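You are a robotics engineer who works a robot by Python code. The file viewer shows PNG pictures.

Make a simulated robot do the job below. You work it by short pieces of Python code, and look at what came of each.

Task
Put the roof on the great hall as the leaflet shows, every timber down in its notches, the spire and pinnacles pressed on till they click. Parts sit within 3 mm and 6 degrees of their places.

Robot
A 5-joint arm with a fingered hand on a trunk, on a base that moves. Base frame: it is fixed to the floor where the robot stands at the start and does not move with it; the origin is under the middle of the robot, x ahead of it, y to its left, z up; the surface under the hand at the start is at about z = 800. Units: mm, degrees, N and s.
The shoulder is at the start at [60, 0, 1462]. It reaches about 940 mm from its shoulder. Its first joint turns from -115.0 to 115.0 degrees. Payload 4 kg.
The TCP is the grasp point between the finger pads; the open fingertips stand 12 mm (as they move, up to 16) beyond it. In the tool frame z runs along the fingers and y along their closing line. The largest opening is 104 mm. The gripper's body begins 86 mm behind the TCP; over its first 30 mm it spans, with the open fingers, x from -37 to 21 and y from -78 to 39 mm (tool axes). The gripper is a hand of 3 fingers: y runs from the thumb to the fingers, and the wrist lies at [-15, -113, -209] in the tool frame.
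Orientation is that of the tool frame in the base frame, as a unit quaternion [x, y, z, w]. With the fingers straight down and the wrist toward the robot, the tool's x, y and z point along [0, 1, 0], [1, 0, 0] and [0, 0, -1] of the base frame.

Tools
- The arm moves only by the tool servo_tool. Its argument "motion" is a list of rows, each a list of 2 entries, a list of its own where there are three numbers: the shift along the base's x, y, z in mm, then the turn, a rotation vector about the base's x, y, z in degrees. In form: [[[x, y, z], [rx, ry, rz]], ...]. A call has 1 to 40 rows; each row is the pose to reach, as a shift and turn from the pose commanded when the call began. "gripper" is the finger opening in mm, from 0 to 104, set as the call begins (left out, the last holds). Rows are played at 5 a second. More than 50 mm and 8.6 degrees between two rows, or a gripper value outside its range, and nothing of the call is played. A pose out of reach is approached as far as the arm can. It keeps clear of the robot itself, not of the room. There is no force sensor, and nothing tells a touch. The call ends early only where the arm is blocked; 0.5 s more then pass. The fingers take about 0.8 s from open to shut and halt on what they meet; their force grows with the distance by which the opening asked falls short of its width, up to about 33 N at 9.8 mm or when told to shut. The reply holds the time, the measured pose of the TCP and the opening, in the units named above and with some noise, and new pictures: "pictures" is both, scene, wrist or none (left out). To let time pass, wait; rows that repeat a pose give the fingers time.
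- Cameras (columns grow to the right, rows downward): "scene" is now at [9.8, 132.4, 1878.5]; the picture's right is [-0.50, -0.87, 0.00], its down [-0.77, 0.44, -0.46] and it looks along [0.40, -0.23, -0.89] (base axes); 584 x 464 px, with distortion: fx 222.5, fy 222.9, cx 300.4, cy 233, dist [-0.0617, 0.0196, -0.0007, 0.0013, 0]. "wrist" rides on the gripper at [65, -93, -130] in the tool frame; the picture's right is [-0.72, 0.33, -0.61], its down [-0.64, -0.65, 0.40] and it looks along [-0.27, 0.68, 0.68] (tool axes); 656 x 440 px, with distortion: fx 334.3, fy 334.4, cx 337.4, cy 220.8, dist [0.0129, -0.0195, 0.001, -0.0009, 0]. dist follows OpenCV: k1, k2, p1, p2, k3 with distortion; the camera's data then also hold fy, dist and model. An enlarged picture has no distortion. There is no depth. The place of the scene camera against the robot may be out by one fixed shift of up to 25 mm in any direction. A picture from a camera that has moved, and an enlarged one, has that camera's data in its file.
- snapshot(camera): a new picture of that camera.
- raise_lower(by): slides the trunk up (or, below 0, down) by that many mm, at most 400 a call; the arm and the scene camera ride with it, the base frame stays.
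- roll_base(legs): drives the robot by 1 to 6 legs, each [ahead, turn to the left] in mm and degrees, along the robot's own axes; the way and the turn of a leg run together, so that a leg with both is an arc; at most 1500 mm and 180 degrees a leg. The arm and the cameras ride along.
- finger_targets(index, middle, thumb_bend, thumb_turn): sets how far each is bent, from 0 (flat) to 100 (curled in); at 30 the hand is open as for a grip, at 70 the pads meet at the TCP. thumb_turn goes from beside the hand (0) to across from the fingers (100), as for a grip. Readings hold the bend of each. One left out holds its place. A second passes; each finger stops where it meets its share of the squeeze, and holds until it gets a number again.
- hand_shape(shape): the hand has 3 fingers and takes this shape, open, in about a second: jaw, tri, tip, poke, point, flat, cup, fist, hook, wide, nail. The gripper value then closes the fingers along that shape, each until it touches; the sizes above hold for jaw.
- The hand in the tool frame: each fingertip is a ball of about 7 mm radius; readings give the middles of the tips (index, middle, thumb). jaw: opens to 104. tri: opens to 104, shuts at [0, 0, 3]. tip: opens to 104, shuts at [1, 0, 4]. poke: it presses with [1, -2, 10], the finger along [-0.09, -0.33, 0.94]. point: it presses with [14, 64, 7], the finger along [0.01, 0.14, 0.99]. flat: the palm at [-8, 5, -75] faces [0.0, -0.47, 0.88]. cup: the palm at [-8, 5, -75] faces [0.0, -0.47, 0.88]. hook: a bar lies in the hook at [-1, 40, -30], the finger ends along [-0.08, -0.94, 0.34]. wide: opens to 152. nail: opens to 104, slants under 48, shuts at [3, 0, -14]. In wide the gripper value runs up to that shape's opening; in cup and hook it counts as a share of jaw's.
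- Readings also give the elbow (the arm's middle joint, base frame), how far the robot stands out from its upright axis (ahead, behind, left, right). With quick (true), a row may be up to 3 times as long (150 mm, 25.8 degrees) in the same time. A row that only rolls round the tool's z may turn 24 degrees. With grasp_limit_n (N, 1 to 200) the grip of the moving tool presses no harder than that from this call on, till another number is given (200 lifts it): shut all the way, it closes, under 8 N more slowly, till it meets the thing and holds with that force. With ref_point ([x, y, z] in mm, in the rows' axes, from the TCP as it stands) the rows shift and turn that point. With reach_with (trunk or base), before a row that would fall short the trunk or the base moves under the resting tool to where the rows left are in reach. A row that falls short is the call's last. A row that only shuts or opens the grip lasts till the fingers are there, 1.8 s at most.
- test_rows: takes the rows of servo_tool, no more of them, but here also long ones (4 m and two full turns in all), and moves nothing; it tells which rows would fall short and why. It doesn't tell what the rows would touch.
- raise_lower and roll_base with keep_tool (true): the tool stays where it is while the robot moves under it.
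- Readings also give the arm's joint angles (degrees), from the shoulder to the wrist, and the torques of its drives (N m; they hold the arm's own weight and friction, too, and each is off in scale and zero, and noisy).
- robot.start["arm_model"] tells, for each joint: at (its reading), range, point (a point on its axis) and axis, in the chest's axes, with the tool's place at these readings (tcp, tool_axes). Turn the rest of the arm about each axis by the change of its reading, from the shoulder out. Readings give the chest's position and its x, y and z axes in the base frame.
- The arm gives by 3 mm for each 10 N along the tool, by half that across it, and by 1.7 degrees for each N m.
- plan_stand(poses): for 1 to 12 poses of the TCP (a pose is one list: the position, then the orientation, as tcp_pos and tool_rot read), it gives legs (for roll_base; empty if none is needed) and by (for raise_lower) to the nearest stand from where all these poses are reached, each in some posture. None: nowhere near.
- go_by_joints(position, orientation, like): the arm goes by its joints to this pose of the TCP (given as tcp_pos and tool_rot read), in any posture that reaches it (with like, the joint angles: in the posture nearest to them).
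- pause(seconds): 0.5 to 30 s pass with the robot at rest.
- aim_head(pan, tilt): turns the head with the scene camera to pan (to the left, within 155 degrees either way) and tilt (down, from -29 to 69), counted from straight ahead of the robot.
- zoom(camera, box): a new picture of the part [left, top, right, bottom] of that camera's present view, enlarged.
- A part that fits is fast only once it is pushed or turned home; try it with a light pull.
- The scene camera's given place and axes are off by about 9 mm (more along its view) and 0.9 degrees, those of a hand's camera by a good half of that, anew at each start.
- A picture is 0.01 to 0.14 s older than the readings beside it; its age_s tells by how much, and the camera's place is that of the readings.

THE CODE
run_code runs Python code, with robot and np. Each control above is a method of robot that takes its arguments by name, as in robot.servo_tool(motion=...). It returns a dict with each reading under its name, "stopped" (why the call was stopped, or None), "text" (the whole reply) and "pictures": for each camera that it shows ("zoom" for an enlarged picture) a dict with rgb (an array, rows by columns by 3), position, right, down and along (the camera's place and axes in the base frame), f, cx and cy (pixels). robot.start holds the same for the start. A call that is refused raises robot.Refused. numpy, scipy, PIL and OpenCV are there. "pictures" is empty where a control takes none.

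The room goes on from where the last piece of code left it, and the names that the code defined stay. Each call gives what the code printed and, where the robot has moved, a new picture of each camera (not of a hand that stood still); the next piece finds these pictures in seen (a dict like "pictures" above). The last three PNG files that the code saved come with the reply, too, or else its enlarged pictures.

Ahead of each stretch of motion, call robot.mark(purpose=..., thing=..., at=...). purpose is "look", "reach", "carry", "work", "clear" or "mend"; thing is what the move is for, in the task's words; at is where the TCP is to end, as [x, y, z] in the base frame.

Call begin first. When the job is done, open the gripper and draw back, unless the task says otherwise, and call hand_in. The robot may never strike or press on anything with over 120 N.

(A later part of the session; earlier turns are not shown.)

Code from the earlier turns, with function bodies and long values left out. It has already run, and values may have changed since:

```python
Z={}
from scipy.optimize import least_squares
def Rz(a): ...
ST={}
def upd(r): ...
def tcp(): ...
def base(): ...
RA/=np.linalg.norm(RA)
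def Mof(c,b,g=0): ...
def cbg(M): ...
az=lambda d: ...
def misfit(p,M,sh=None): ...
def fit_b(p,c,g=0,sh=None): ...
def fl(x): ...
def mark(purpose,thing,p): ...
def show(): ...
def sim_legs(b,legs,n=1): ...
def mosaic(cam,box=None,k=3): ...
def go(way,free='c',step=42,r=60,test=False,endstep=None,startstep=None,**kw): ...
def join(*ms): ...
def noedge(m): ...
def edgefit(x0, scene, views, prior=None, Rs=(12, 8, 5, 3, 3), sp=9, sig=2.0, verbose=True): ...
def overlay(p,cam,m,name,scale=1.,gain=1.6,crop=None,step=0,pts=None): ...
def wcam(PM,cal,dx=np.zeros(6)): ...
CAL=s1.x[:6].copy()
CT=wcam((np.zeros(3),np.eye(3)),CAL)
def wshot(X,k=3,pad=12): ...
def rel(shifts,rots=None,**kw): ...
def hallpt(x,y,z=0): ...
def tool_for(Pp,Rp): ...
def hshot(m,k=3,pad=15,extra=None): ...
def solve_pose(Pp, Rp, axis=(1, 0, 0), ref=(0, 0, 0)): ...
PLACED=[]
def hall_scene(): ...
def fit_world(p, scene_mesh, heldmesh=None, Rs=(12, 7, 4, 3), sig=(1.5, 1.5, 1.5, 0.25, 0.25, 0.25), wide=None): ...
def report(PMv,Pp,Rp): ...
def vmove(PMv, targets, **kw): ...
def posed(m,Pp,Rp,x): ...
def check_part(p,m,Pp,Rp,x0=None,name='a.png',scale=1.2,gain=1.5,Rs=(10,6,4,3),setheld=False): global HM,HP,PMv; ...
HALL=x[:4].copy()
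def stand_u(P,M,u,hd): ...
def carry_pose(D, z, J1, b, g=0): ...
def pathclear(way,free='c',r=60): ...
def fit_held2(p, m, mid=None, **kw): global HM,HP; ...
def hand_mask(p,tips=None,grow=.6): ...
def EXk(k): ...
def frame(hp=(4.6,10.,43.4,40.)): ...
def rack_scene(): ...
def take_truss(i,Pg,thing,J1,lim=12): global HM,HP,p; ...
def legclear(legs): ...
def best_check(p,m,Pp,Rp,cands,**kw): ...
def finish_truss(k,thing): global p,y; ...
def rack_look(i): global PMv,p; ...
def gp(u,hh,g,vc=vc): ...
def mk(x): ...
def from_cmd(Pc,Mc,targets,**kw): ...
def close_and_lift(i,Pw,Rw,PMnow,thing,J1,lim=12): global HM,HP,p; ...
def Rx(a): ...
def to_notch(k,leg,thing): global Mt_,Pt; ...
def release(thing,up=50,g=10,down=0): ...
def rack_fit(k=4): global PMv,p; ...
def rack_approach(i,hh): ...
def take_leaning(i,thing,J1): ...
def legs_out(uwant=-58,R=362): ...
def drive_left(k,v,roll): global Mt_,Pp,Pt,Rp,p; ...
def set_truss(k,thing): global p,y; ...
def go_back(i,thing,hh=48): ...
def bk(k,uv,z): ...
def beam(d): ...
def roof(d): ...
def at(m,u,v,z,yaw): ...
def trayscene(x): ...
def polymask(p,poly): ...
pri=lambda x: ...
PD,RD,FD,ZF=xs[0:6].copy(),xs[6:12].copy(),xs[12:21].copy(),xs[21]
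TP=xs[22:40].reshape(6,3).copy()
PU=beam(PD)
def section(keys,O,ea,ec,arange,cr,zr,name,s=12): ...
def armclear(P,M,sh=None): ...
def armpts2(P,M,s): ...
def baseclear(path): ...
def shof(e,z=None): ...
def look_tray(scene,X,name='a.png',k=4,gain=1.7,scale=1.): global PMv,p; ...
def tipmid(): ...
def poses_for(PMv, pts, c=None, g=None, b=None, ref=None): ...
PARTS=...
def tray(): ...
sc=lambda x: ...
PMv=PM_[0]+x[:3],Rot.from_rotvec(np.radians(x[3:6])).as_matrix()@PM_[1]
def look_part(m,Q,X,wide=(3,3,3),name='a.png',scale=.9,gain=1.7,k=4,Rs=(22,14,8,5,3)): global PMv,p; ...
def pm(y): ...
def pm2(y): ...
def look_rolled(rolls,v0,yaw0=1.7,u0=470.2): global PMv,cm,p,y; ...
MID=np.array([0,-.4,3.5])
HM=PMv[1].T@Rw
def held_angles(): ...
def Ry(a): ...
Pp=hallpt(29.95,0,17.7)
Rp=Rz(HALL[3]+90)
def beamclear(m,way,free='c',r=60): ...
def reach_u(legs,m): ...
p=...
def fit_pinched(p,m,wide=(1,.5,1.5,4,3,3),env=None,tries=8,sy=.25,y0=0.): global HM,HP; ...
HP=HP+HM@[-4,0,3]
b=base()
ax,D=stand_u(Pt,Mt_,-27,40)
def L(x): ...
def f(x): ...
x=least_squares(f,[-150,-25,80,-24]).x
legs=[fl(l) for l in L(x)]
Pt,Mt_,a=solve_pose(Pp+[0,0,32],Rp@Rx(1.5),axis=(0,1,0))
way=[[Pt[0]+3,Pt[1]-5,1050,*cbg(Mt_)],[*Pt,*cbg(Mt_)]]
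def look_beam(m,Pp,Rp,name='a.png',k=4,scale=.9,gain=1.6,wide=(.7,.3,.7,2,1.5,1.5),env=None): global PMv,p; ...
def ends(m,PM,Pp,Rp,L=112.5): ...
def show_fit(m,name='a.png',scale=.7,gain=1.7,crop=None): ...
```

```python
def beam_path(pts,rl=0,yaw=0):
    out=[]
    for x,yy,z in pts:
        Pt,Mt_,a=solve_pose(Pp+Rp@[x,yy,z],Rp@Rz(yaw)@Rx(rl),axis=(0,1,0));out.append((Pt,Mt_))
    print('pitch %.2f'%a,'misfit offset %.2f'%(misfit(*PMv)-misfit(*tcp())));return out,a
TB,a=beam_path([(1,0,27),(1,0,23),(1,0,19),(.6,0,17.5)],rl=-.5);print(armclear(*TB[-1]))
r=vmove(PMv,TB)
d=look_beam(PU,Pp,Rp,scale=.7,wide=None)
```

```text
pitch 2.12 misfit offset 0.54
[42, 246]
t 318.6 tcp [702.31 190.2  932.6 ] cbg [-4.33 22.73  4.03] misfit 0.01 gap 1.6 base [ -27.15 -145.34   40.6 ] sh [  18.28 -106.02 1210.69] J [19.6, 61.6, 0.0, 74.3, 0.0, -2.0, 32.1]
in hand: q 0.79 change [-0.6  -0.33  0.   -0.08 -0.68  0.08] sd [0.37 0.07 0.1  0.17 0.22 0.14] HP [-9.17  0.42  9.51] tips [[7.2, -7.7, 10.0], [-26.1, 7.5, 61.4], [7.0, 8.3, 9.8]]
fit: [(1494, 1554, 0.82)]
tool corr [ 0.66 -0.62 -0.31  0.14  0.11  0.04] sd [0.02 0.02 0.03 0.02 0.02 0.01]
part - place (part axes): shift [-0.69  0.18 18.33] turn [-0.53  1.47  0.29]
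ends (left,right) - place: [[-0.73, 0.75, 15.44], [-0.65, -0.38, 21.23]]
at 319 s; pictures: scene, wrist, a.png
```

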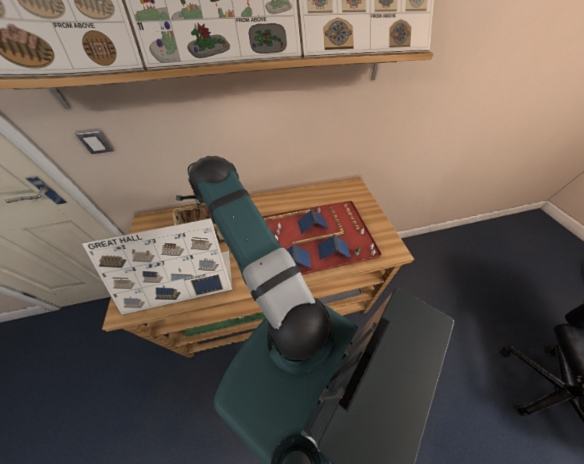

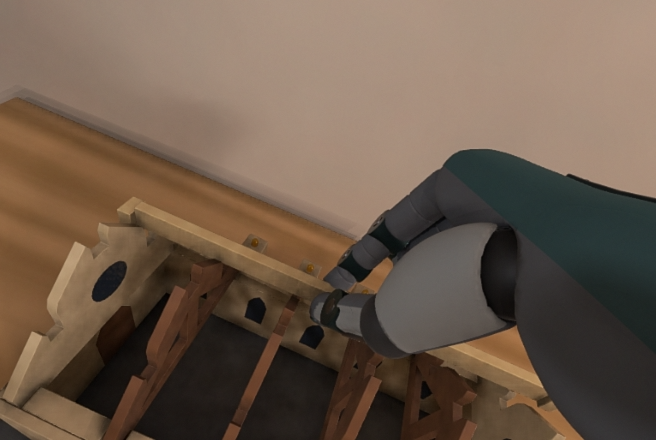

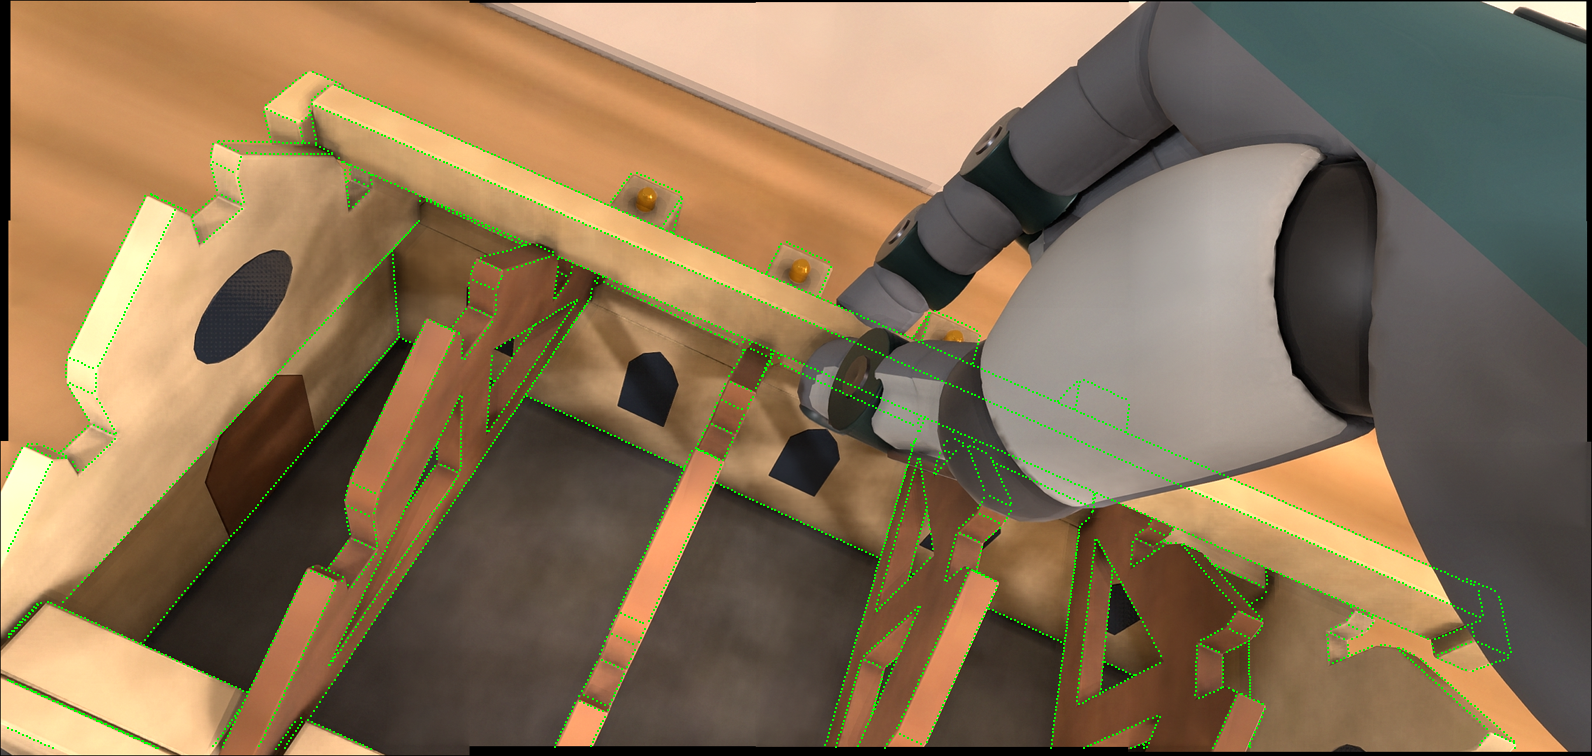

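```python
TB,a=beam_path([(-.4,-.2,16.5),(-.4,-.2,13),(-.4,0,9.5),(-.4,0,6.5),(-.4,0,3.5),(-.4,0,1.5)],rl=-.3)
r=vmove(PMv,TB);print(ST['joint torques'])
d=look_beam(PU,Pp,Rp,scale=.7,wide=None)
```

```text
pitch 1.51 misfit offset 0.32
t 320.1 tcp [702.94 188.3  915.4 ] cbg [-4.42 22.59  4.04] misfit -0.09 gap 1.6 base [ -27.15 -145.34   40.6 ] sh [  18.28 -106.02 1210.69] J [19.7, 63.6, 0.0, 73.4, 0.0, -3.1, 32.0]
[1.0, -18.05, -0.04, -6.51, -0.05, -0.61, -0.18]
in hand: q 0.58 change [ 0.35 -0.05  0.5   0.25 -0.7  -0.63] sd [0.57 0.11 0.17 0.21 0.38 0.26] HP [-8.58  0.02  9.29] tips [[7.0, -8.0, 9.5], [-25.9, 7.1, 61.3], [6.5, 8.1, 9.2]]
fit: [(1357, 1658, 0.93)]
tool corr [ 0.47  1.   -0.17  0.17  0.23  0.21] sd [0.02 0.02 0.04 0.02 0.03 0.01]
part - place (part axes): shift [-1.07  0.25  1.37] turn [-0.19  0.9  -0.25]
ends (left,right) - place: [[-1.09, -0.25, -0.4], [-1.06, 0.75, 3.13]]
at 320 s; pictures: scene, wrist, a.png
```

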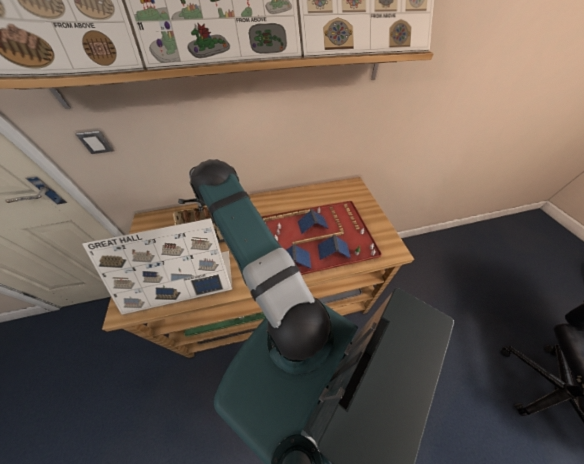

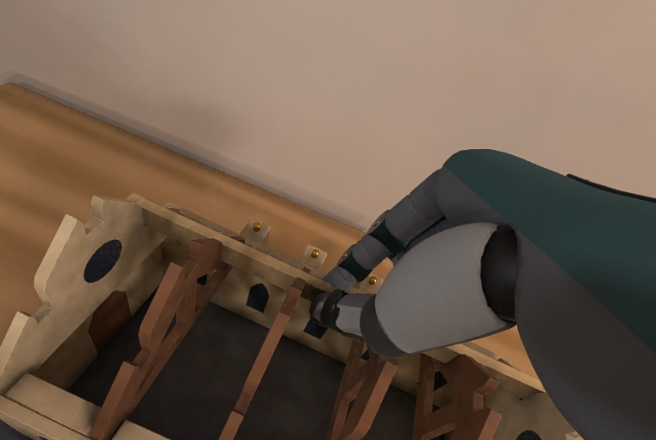

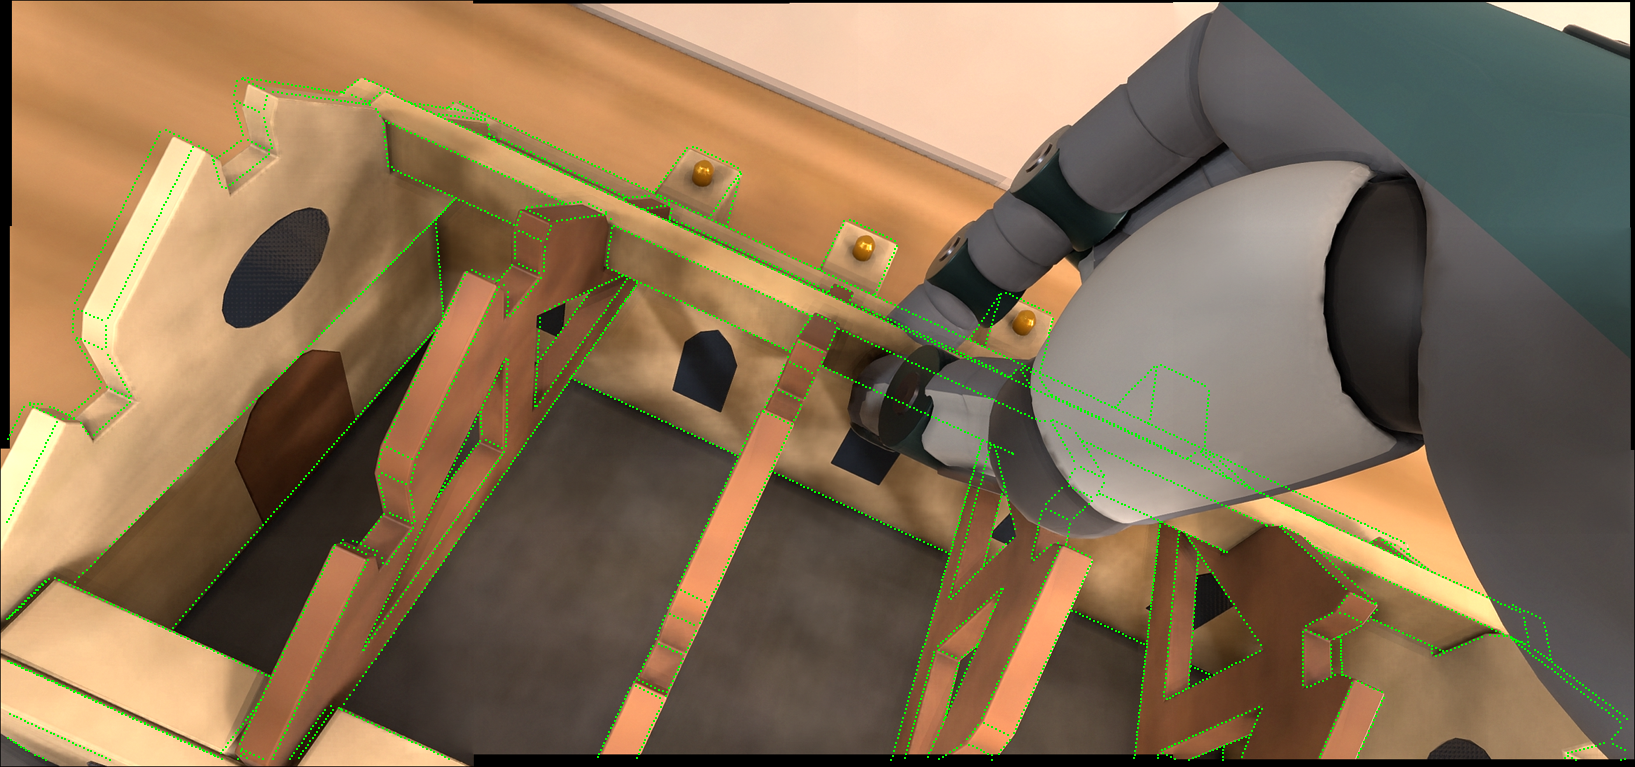

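```python
r=rel([[0,.9,-.7],[0,.9,-1.6]])
mark('clear','first purlin',tcp()[0]+[0,0,50])
r=rel([[0,0,0],[0,0,.5],[0,0,4],[0,-1,18],[0,-3,38],[0,-4,50]],gripper=10)
def check_beam(m,Pp,Rp,extra=()):
    global p,PMv
    p=wshot(np.r_[posed(m,Pp,Rp,np.zeros(6))[0],[hallpt(60,120,0),hallpt(90,70,-10),hallpt(-35,120,30),hallpt(-35,-115,30),*extra]],4)
    y=check_part(p,m,Pp,Rp,scale=.7,gain=1.7);print('ends z',y[2]-112*np.radians(y[4]),y[2]+112*np.radians(y[4]));return y
y=check_beam(PU,Pp,Rp)
```

```text
t 320.8 tcp [702.67 189.68 915.6 ] cbg [-4.5  22.59  3.61] misfit -0.08 gap 1.6 base [ -27.15 -145.34   40.6 ] sh [  18.08 -106.08 1210.81] J [19.6, 63.9, 0.0, 72.8, 0.0, -2.4, 32.3]
t 323.0 tcp [703.26 185.28 962.7 ] cbg [-4.59 22.61  3.75] misfit 0.16 gap 10.5 base [ -27.15 -145.34   40.6 ] sh [  18.28 -106.02 1210.69] J [19.9, 57.8, 0.0, 75.8, 0.0, 0.6, 32.1]
fit: [(1606, 1666, 0.83)]
fit: [(452, 457, 0.26)]
tool corr [-0.13 -0.35 -0.12  0.35  0.19  0.15] | part - place: shift [ 0.1  -0.06 -0.11] turn [-0.3   0.52 -0.16] sd [0.51 0.08 0.16 0.19 0.45 0.23]
ends z -1.1278693783274198 0.914358283257621
at 323 s; pictures: scene, wrist, a.png
```

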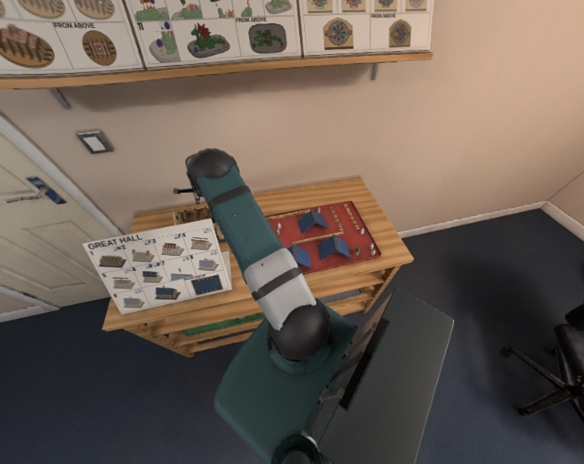

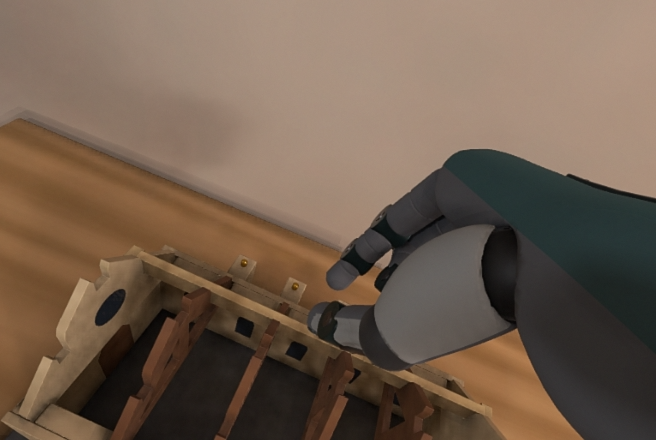

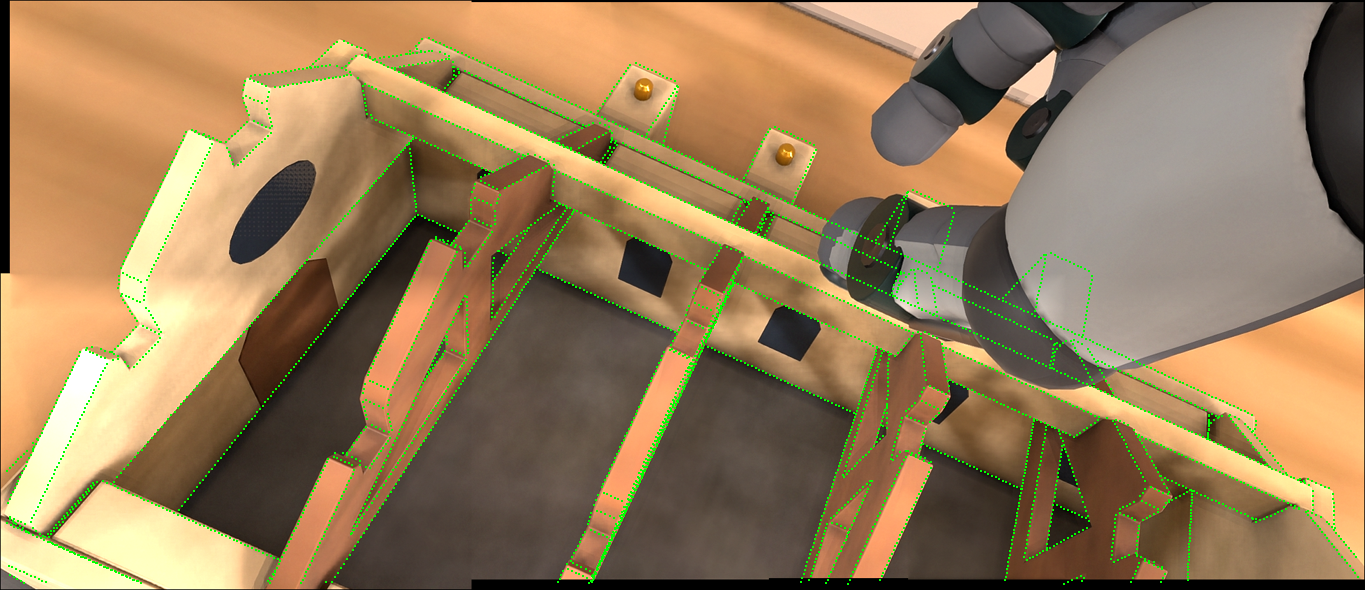

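```python
cm=wcam(PMv,CAL);env=hall_scene()
y,sd=edgefit(np.zeros(6),lambda y:join(noedge(env),posed(PU,Pp,Rp,y)),[(p,lambda y:cm)],prior=lambda y:y/[1,.1,3,1,3,.05],Rs=(6,4,3),sp=7);print(y,sd)
PLACED.append(posed(PU,Pp,Rp,np.zeros(6)))
Q2=np.r_[TP[1,:2],ZF,TP[1,2]];del PARTS['p2']
Mg=Mof(.54,0,2.5);G2=Q2[:3]+Rz(Q2[3])@[4,0,8.3];Pg=G2-Mg@MID;ax,D=stand_u(Pg,Mg,-52,90);print(Pg,ax,D)
mark('reach','second purlin',Pg)
Pc,Mc=carry_pose(D,960,90-az(Mg@RA),0,2.5);print(Pc,cbg(Mc))
way=[[700,120,1000,-8,20,3],[620,-200,1000,-20,8,2.5],[*Pc,*cbg(Mc)]];print(pathclear(way,r=120))
r=go(way,r=120,step=48,gripper=9)
b=base()
def L(x): return [[x[0],x[1]],[x[2],x[3]]]
def f(x):
    S_=sim_legs(b,L(x));return np.r_[S_[2,:2]-ax,(S_[2,2]-90)*5,(S_[1,0]-ax[0]+2)*.5]
x=least_squares(f,[-60,49,-190,0]).x;legs=[fl(l) for l in L(x)];print(legs,sim_legs(b,legs),baseclear(sim_legs(b,legs,6)).round(0),legclear(legs))
if r is not None and baseclear(sim_legs(b,legs,8)).min()>20 and min(legclear(legs))>25:
    r=upd(robot.roll_base(legs=legs));show();print(fit_b(Pg,.54,2.5))
```

```text
fit: [(450, 457, 0.25)]
[-0.25 -0.02 -0.03 -0.3   0.21 -0.01] [0.13 0.06 0.11 0.18 0.1  0.05]
[ 485.89 -310.96  817.09] [ -52.   -391.14] 415.4760929158899
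[ 383.64 -501.29  960.  ] [-48.86   0.     2.5 ]
[ 73 203]
t 327.0 tcp [ 385.23 -500.76  960.  ] cbg [-48.84  -0.09   2.45] misfit -0.34 gap 9.4 base [ -27.17 -145.24   40.6 ] sh [  18.42 -106.18 1210.69] J [89.3, 35.2, 0.0, 118.8, 0.0, -13.4, 0.0]
[[-67.929, 50.633], [-185.89, -1.233]] [[ -27.17 -145.24   40.6 ]
 [ -54.   -205.26   91.23]
 [ -52.   -391.14   90.  ]] [46. 35. 24. 18. 18. 24. 31. 31. 31. 31. 31. 31. 31.] [167 331]
at 327 s; pictures: scene, wrist
```

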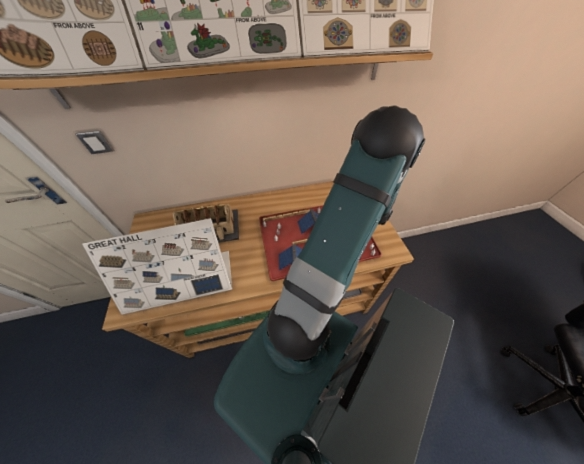

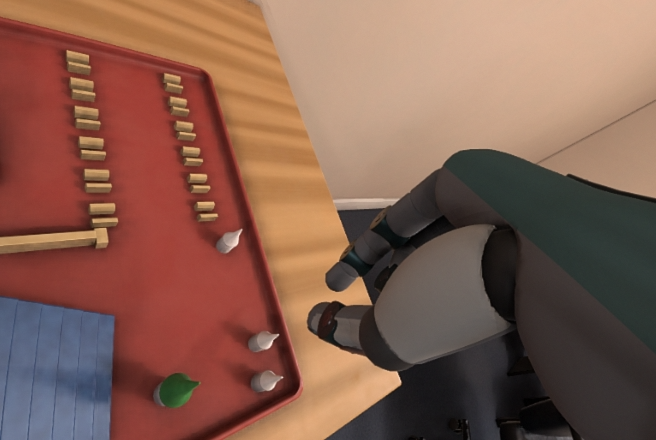

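```python
p=mosaic('wrist',[100,200,320,430],5);p['mask']=hand_mask(p);Z['w10']=p
ax,D=stand_u(Pg,Mg,-57,90)
def f(x):
    S_=sim_legs(b,L(x));return np.r_[S_[2,:2]-ax,(S_[2,2]-90)*5,(S_[1,0]-ax[0]+4)*.5]
x=least_squares(f,[-60,49,-190,0]).x;legs=[fl(l) for l in L(x)];print(legs,baseclear(sim_legs(b,legs,6)).round(0),legclear(legs))
r=upd(robot.roll_base(legs=legs));show();print(fit_b(Pg,.54,2.5))
Q2=look_part(PU,Q2,[[600,-250,880],[530,-380,805]],k=3,Rs=(16,10,6,4,3),wide=(1,1,.5))
```

```text
[[-88.427, 52.136], [-167.581, -2.736]] [46. 37. 27. 23. 25. 32. 36. 35. 35. 35. 35. 35. 36.] [173 337]
t 331.3 tcp [ 478.96 -311.85  959.6 ] cbg [0.38 0.09 2.52] misfit 0.21 gap 9.4 base [ -57.68 -388.86   89.8 ] sh [ -58.06 -330.19 1210.38] J [89.3, 35.1, 0.0, 118.8, 0.0, -13.4, 0.0]
-0.07822826636380965
fit: [(794, 796, 0.19)]
corr [ 0.38 -0.86  0.34  0.15  0.12 -0.05 -0.02  0.2   0.09]
part [ 485.66 -314.76  805.27   90.63] tips in part [[2.7, -6.4, 151.5], [-7.8, 10.3, 202.1], [1.5, 18.7, 151.0]] [0.34 0.13 2.35]
at 331 s; pictures: scene, wrist, a.png
```

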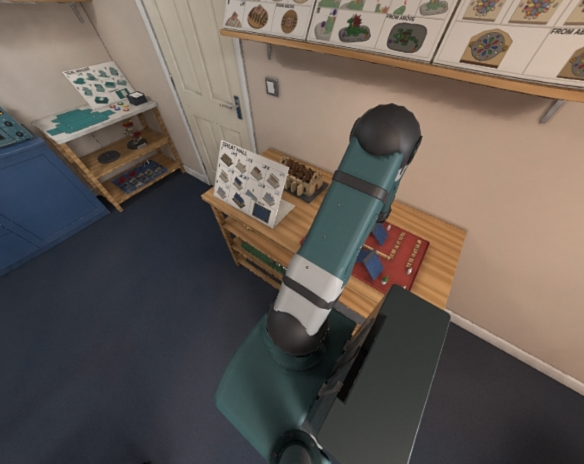

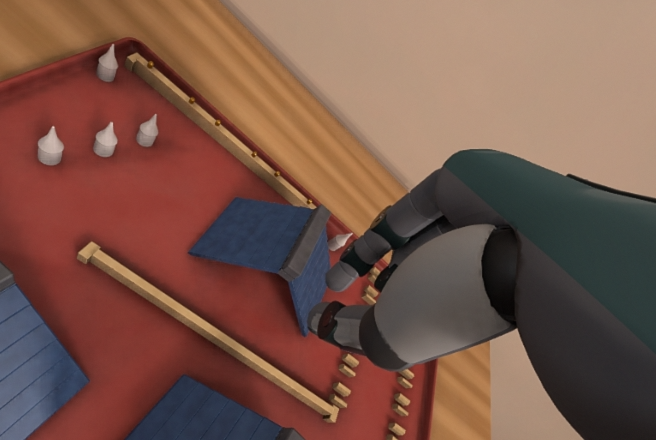

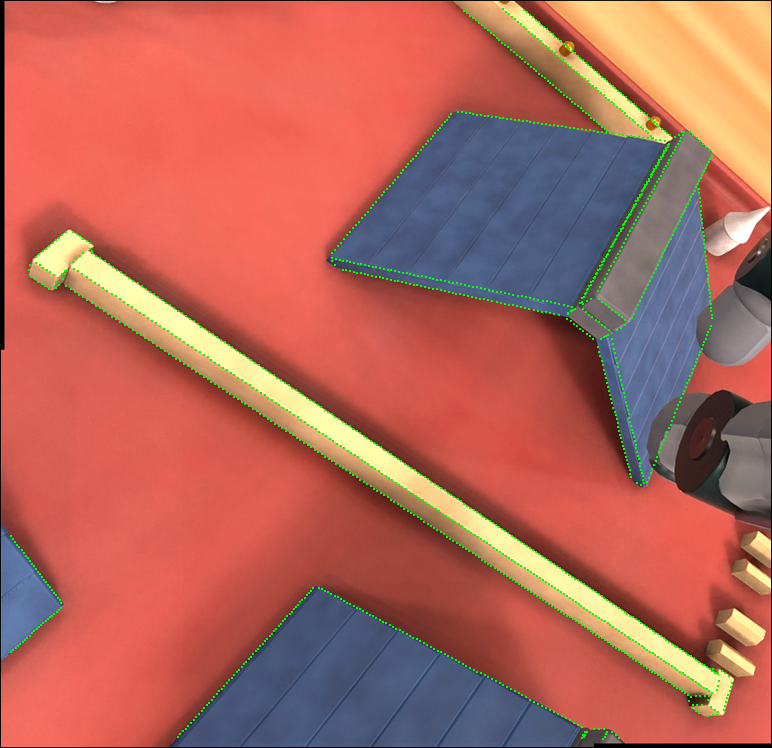

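```python
MID=np.array([.5,-.2,3.5]);G2=Q2[:3]+Rz(Q2[3])@[4,0,0]
T9=poses_for(PMv,[G2+[du,0,h] for du,h in ((-3,130),(-1,95),(0,58),(0,34),(0,24))],c=Q2[3]-90,g=2.5,ref=MID);r=vmove(PMv,T9);print(ST['joint torques'])
Q2=look_part(PU,Q2,[[600,-250,830]],k=4,Rs=(16,10,6,4,3),wide=(.5,.5,.3),scale=.7)
```

```text
t 332.6 tcp [ 484.35 -310.35  832.7 ] cbg [ 0.39 -0.02  2.29] misfit -0.22 gap 9.4 base [ -57.68 -388.86   89.8 ] sh [ -57.9  -330.45 1210.4 ] J [89.2, 55.4, 0.0, 111.0, 0.0, -25.8, 0.1]
[1.41, -14.86, -0.15, -3.28, -0.03, -0.51, -0.22]
fit: [(1069, 1127, 0.49)]
corr [ 0.16 -0.29  0.74  0.24  0.16  0.08 -0.02 -0.06  0.04]
part [ 485.64 -314.82  805.27   90.66] tips in part [[4.2, -11.2, 24.4], [-6.6, 5.4, 75.1], [2.8, 13.9, 24.1]] [0.49 0.3  2.14]
at 333 s; pictures: scene, wrist, a.png
```

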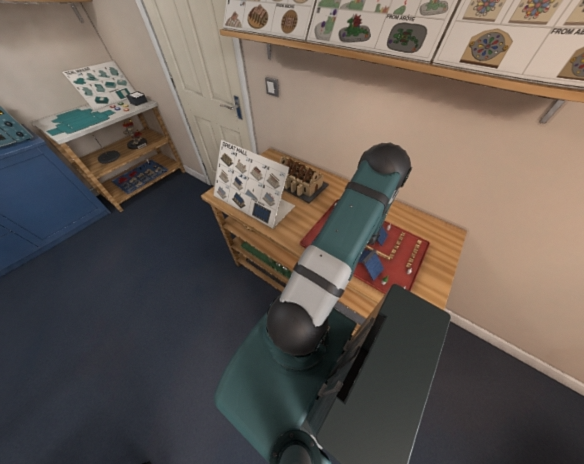

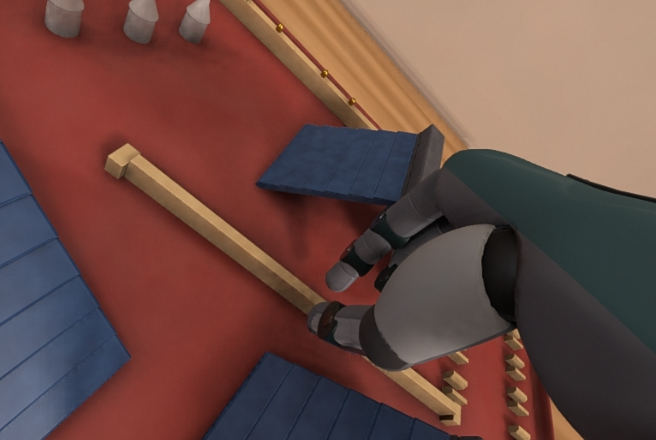

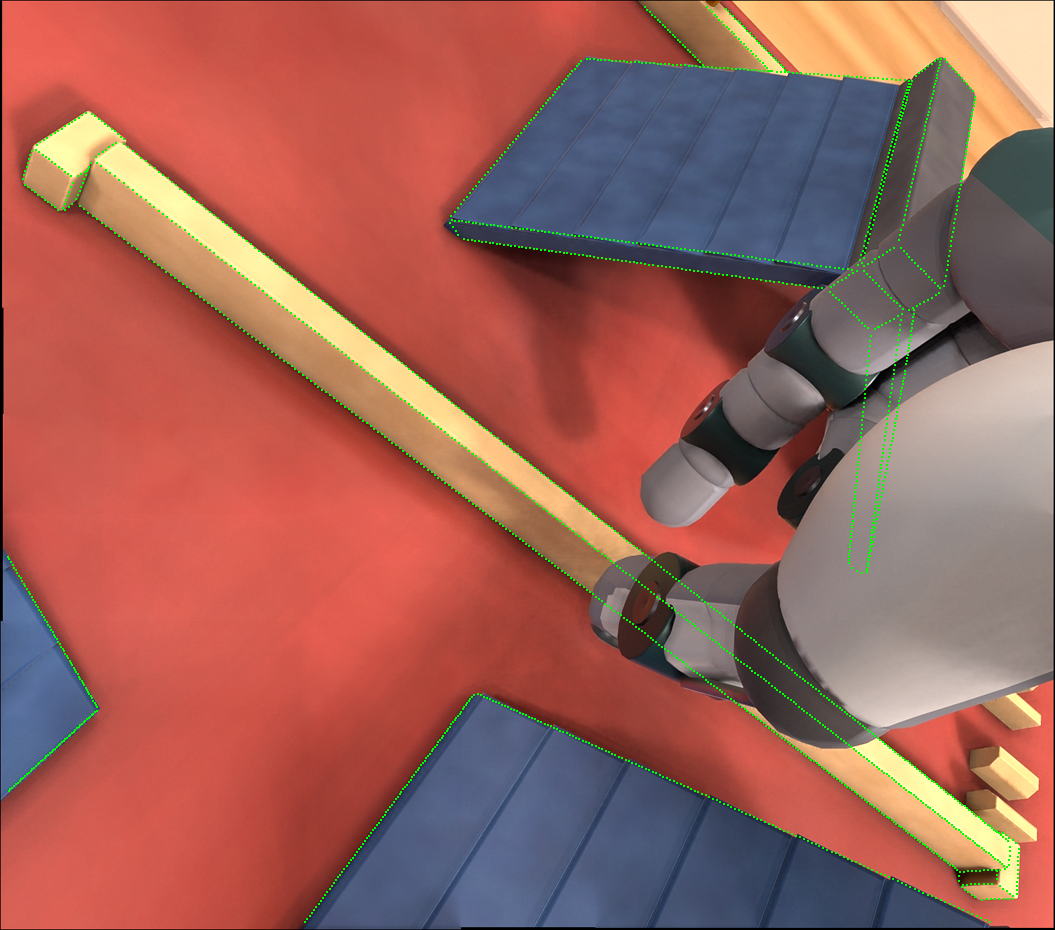

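```python
tm=tipmid();G2=Q2[:3]+Rz(Q2[3])@[3.6,0,0]
T9=poses_for(PMv,[G2+[0,0,h] for h in (20,14,10.5,9.4)],c=Q2[3]-90,ref=tm);r=vmove(PMv,T9);print(ST['joint torques'])
PMg=T9[-1];HP=PMg[1].T@(Q2[:3]-PMg[0]);HM=PMg[1].T@Rz(Q2[3])
Pp=hallpt(-29.95,0,17.7);Rp=Rz(HALL[3]+90);mark('carry','second purlin',Pp+[0,3,12])
r=rel([[0,0,0]]*3+[[0,0,3],[0,0,12],[0,0,32],[-1,0,62],[0,0,100],[4,0,145],[12,0,190],[24,0,235],[38,0,272],[52,0,296],[60,0,305]],gripper=0,grasp_limit_n=12)
p=hshot(PU,4,pad=25);fit_pinched(p,PU,wide=(1,.3,1.5,4,3,4));overlay(p,CT,(PU[0]@HM.T+HP,*PU[1:]),'a.png',.8,gain=1.6);print(held_angles())
```

```text
t 333.6 tcp [ 486.1  -310.28  818.7 ] cbg [ 0.97 -0.39  2.74] misfit -0.12 gap 9.5 base [ -57.68 -388.86   89.8 ] sh [ -58.18 -330.53 1210.51] J [89.1, 57.9, 0.0, 109.5, 0.0, -27.0, -0.5]
[1.22, -15.33, -0.15, -2.75, -0.03, -0.39, -0.18]
t 337.1 tcp [ 545.94 -311.64 1122.6 ] cbg [ 0.72 -0.49  2.52] misfit -0.37 gap 0.8 base [ -57.68 -388.86   89.8 ] sh [ -58.09 -330.5  1210.4 ] J [89.2, 24.1, 0.0, 102.0, 0.0, 14.3, -0.6]
in hand: q 0.77 change [-0.13 -0.29  1.51  1.34 -1.29  3.38] sd [0.11 0.09 0.13 0.16 0.09 0.06] HP [-3.15 -1.74 11.63] tips [[3.9, -7.3, 8.2], [-4.4, 5.2, 70.5], [3.7, 7.8, 8.2]]
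[94.06 -0.5   0.98]
at 337 s; pictures: scene, wrist, a.png
```

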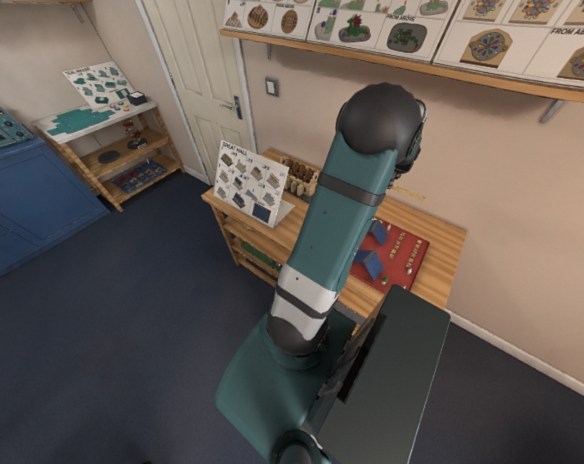

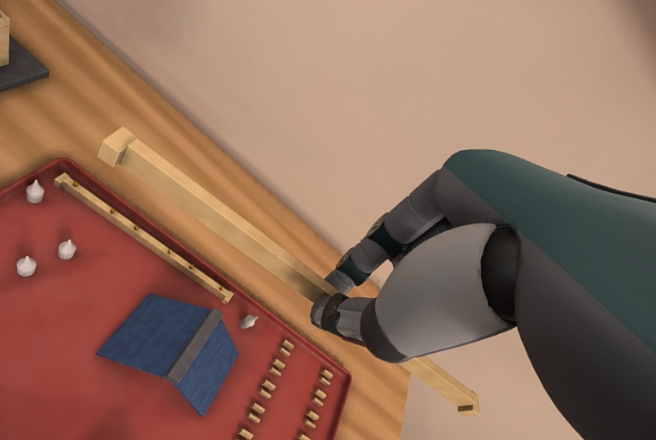

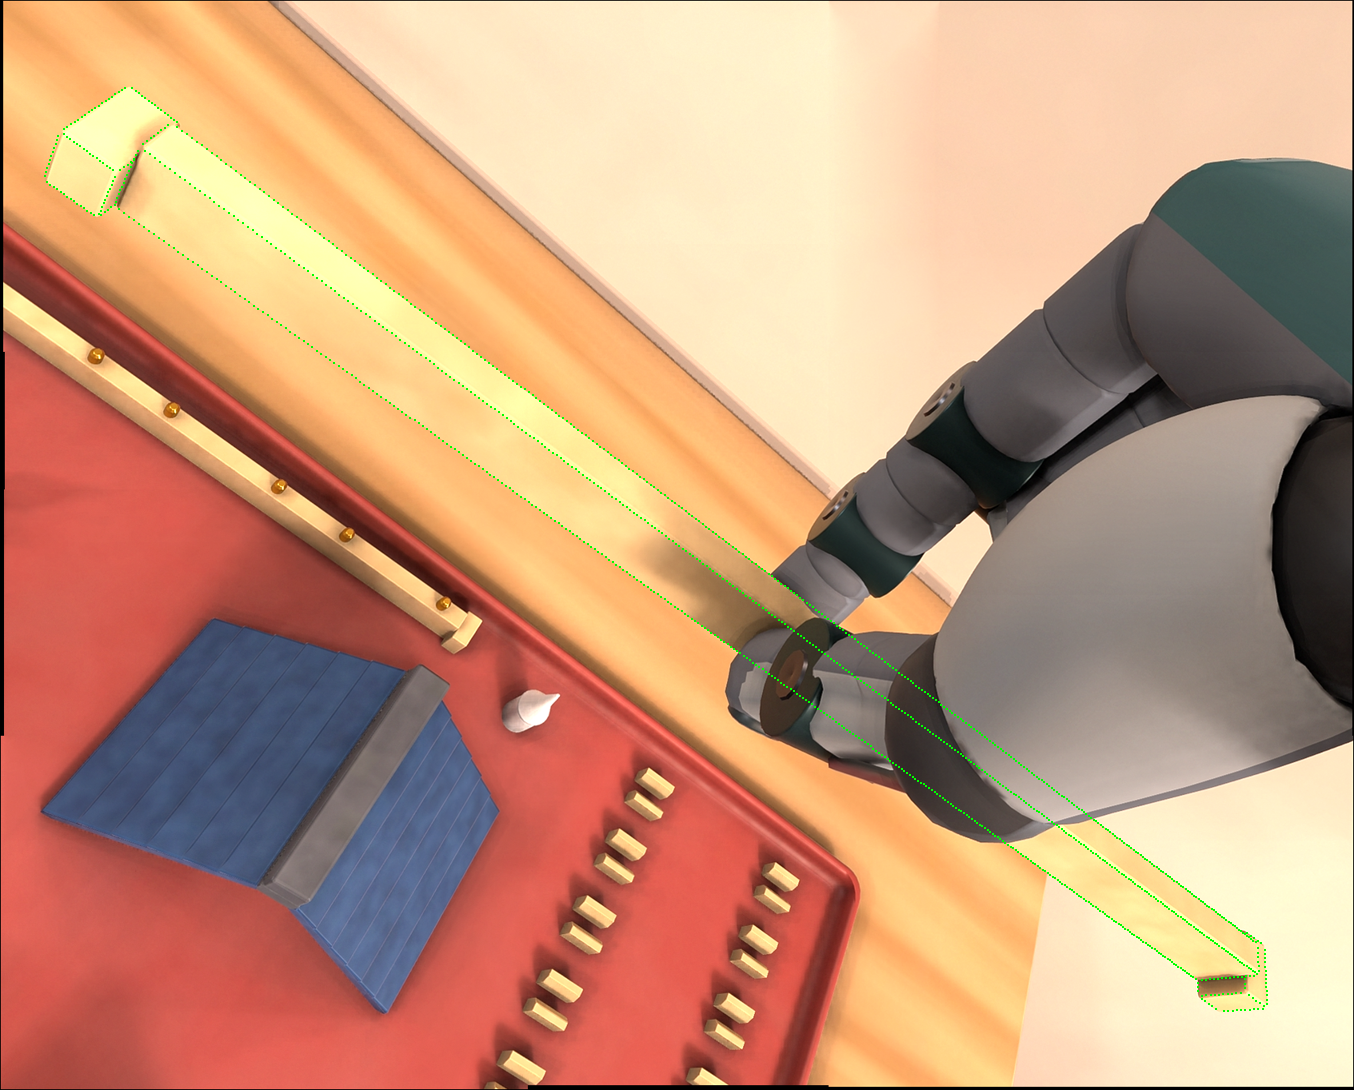

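```python
def slide_to(ax,hd=90):
    b=base()
    def L(x): return [[x[0]/2,x[1]],[x[0]/2,x[2]]]
    def f(x):
        e=sim_legs(b,L(x))[-1];return np.r_[e[:2]-ax,(e[2]-hd)*2]
    return [fl(l) for l in L(least_squares(f,[(ax[1]-b[1]),0,0]).x)]
Pt,Mt_=tool_for(Pp,Rp@Ry(1.2)@Rx(2.5));ax,D=stand_u(Pt,Mt_,-56,90);print(Pt,cbg(Mt_),ax,D,armclear(Pt,Mt_,shof(np.r_[ax,90])))
b=base();leg=least_squares(lambda x:sim_legs(b,[x])[-1,:2]-ax,[600,0]).x;legs=[fl(leg)];print(legs,sim_legs(b,legs)[-1],baseclear(sim_legs(b,legs,6)).round(0),legclear(legs))
r=upd(robot.roll_base(legs=legs));show()
p=hshot(PU,4,pad=25);fit_pinched(p,PU,wide=(1,.3,1,2,2,3));print(held_angles())
Pt,Mt_,a=solve_pose(Pp+[0,0,32],Rp@Rx(2.5),axis=(0,1,0));print(Pt,cbg(Mt_),'pitch',a,armclear(Pt-[0,0,32],Mt_))
P,M=tcp();way=[[Pt[0]+5,Pt[1]+4,1105,*cbg(Mt_)],[*Pt,*cbg(Mt_)]];print(pathclear(way,r=60),beamclear(PU,way))
```

```text
[646.57 191.54 913.03] [-5.85 -2.28  1.09] [-56.   227.37] 591.9302893065319 [24, 270]
[[616.23, 0.088]] [-56.   227.37  89.89] [36. 36. 36. 35. 35. 35. 35.] [ 69 192]
t 340.9 tcp [ 547.97  312.3  1122.3 ] cbg [ 1.04 -0.48  2.68] misfit -0.36 gap 1.4 base [-55.11 228.28  89.8 ] sh [ -55.95  290.   1211.47] J [89.2, 24.1, 0.0, 102.1, 0.0, 14.2, -0.5]
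in hand: q 0.75 change [ 1.49 -0.03 -0.27  2.64 -1.62  9.41] sd [0.07 0.09 0.16 0.19 0.1  0.06] HP [-1.32 -0.79 12.08] tips [[4.0, -7.1, 8.6], [-2.8, 10.2, 70.6], [3.9, 7.7, 8.8]]
[103.74  -2.46   3.22]
[645.08 188.31 945.68] [-15.88   4.8    2.18] pitch -7.721537665050562 [14, 276]
[ 37 142] 71
at 341 s; pictures: scene, wrist, 897_zoom.png, 898_zoom.png, 899_zoom.png
```

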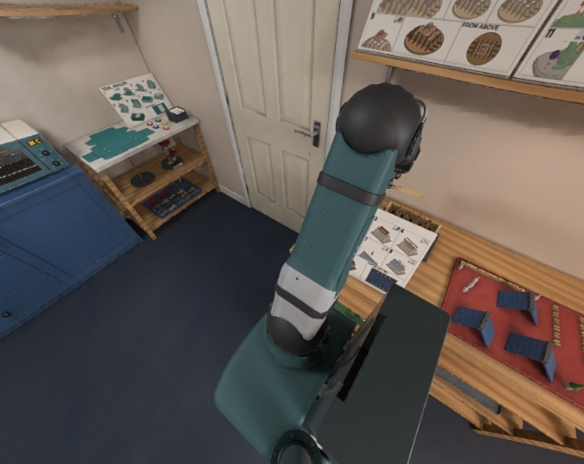

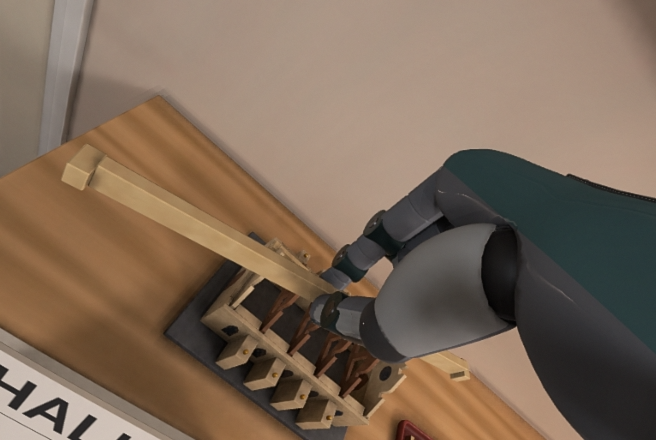

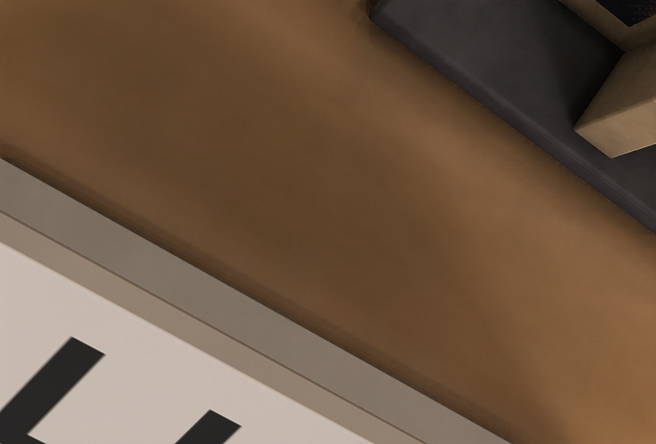

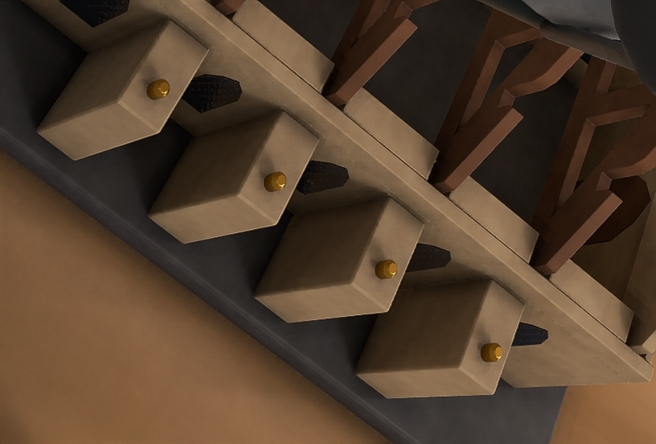

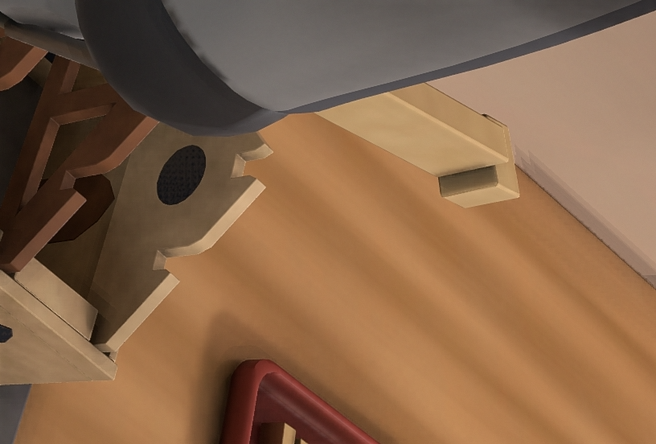

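```python
print(ST['fingertips'],ST['bend'],ST['finger_gap'])
overlay(p,CT,(PU[0]@HM.T+HP,*PU[1:]),'a.png',.8,gain=1.8,pts=np.array(ST['fingertips']))
for pit in (-2,0,1.5):
  for rl in (2.5,4):
    Pt,Mt_=tool_for(Pp,Rp@Ry(pit)@Rx(rl));ax,D=stand_u(Pt,Mt_,-56,90);print(pit,rl,cbg(Mt_),ax,round(D),armclear(Pt,Mt_,shof(np.r_[ax,90])))
```

```text
[[3.8, 6.2, 4.0], [-9.0, -2.3, -58.9], [0.4, -8.1, 2.3]] [69.0, 100.0, 68.0, 100.0] 1.4
-2 2.5 [-15.27  -0.77   3.48] [-56.   318.48] 600 [15, 280]
-2 4 [-15.2   -1.1    2.02] [-56.   323.93] 607 [21, 276]
0 2.5 [-15.14  -2.73   3.92] [-56.   350.84] 608 [14, 282]
0 4 [-15.12  -3.06   2.45] [-56.   358.04] 616 [20, 278]
1.5 2.5 [-15.04  -4.2    4.24] [-56.   375.04] 614 [14, 283]
1.5 4 [-15.06  -4.52   2.78] [-56.   383.56] 623 [20, 280]
at 341 s; pictures: a.png
```

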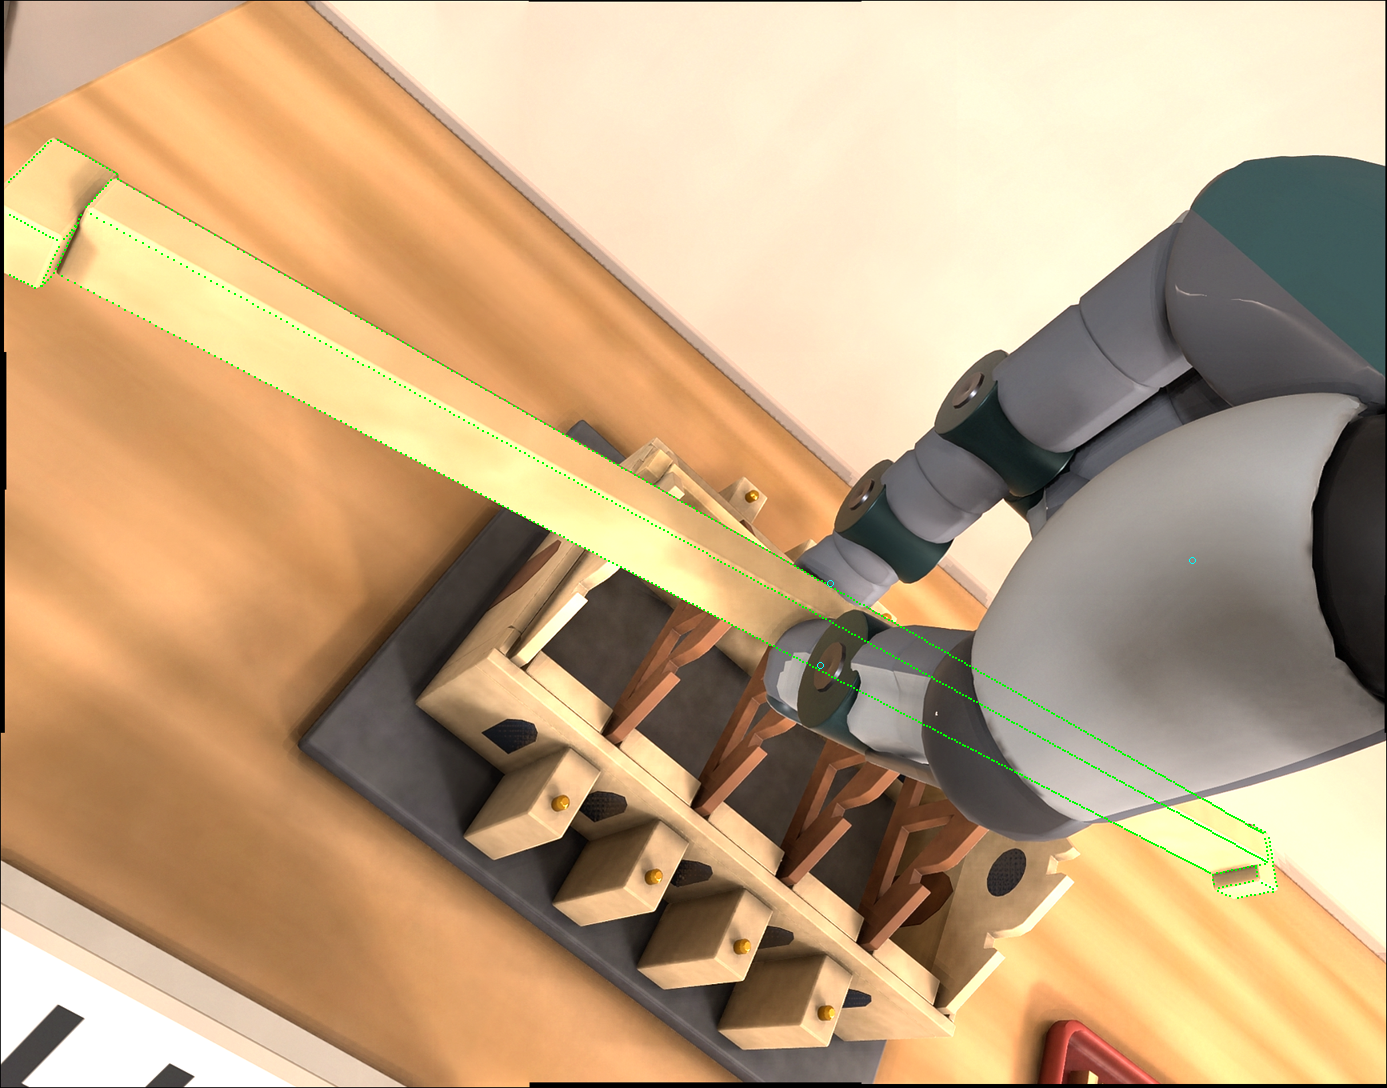

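```python
Pt=Pp+[0,3,12+56];way=[[Pt[0]+3,Pt[1]+6,1095,-7,0,1.5],[*Pt,-8,-.5,1]];print(pathclear(way,r=60),beamclear(PU,way))
r=go(way,r=60,step=40,endstep=10,grasp_limit_n=5);print(ST['fingertips'],ST['bend'])
def rehold(m):
    # turn the stored in-hand pose so that the part stands square to the line between the tips
    global HP,HM
    t=np.array(ST['fingertips']);d=(t[2]-t[0])@HM;a=-np.degrees(np.arctan2(d[0],d[1]));c=(tipmid()-HP)@HM;R=Rz(a);HP=HP+HM@(c-R@c);HM=HM@R;print('pre-turn %.1f'%a)
rehold(PU);p=hshot(PU,4,pad=45);fit_pinched(p,PU,wide=(1,.3,1,2,2,4));overlay(p,CT,(PU[0]@HM.T+HP,*PU[1:]),'a.png',.7,gain=1.8);print(held_angles(),held_angles()[0]-90-cbg(tcp()[1])[0])
```

```text
[ 59 145] 69
t 342.9 tcp [644.2  191.31 968.7 ] cbg [-8.67 -0.4   1.25] misfit -0.00 gap 1.0 base [-55.08 228.18  89.8 ] sh [ -54.94  289.44 1211.  ] J [99.1, 54.1, 0.0, 76.8, 0.0, 10.8, -0.6]
[[1.3, 7.1, 5.4], [-9.0, -2.8, -58.3], [1.9, -8.6, 2.8]] [68.0, 100.0, 68.0, 100.0]
pre-turn -15.1
in hand: q 0.89 change [-0.68  0.01 -0.2  -2.32  1.29 -5.55] sd [0.14 0.1  0.1  0.15 0.11 0.1 ] HP [-2.27 -1.84 12.13] tips [[4.8, -7.8, 7.3], [-6.7, 5.2, 70.2], [3.2, 7.9, 8.8]]
[73.41  0.13  2.93] -7.916122493066835
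at 343 s; pictures: scene, wrist, a.png
```

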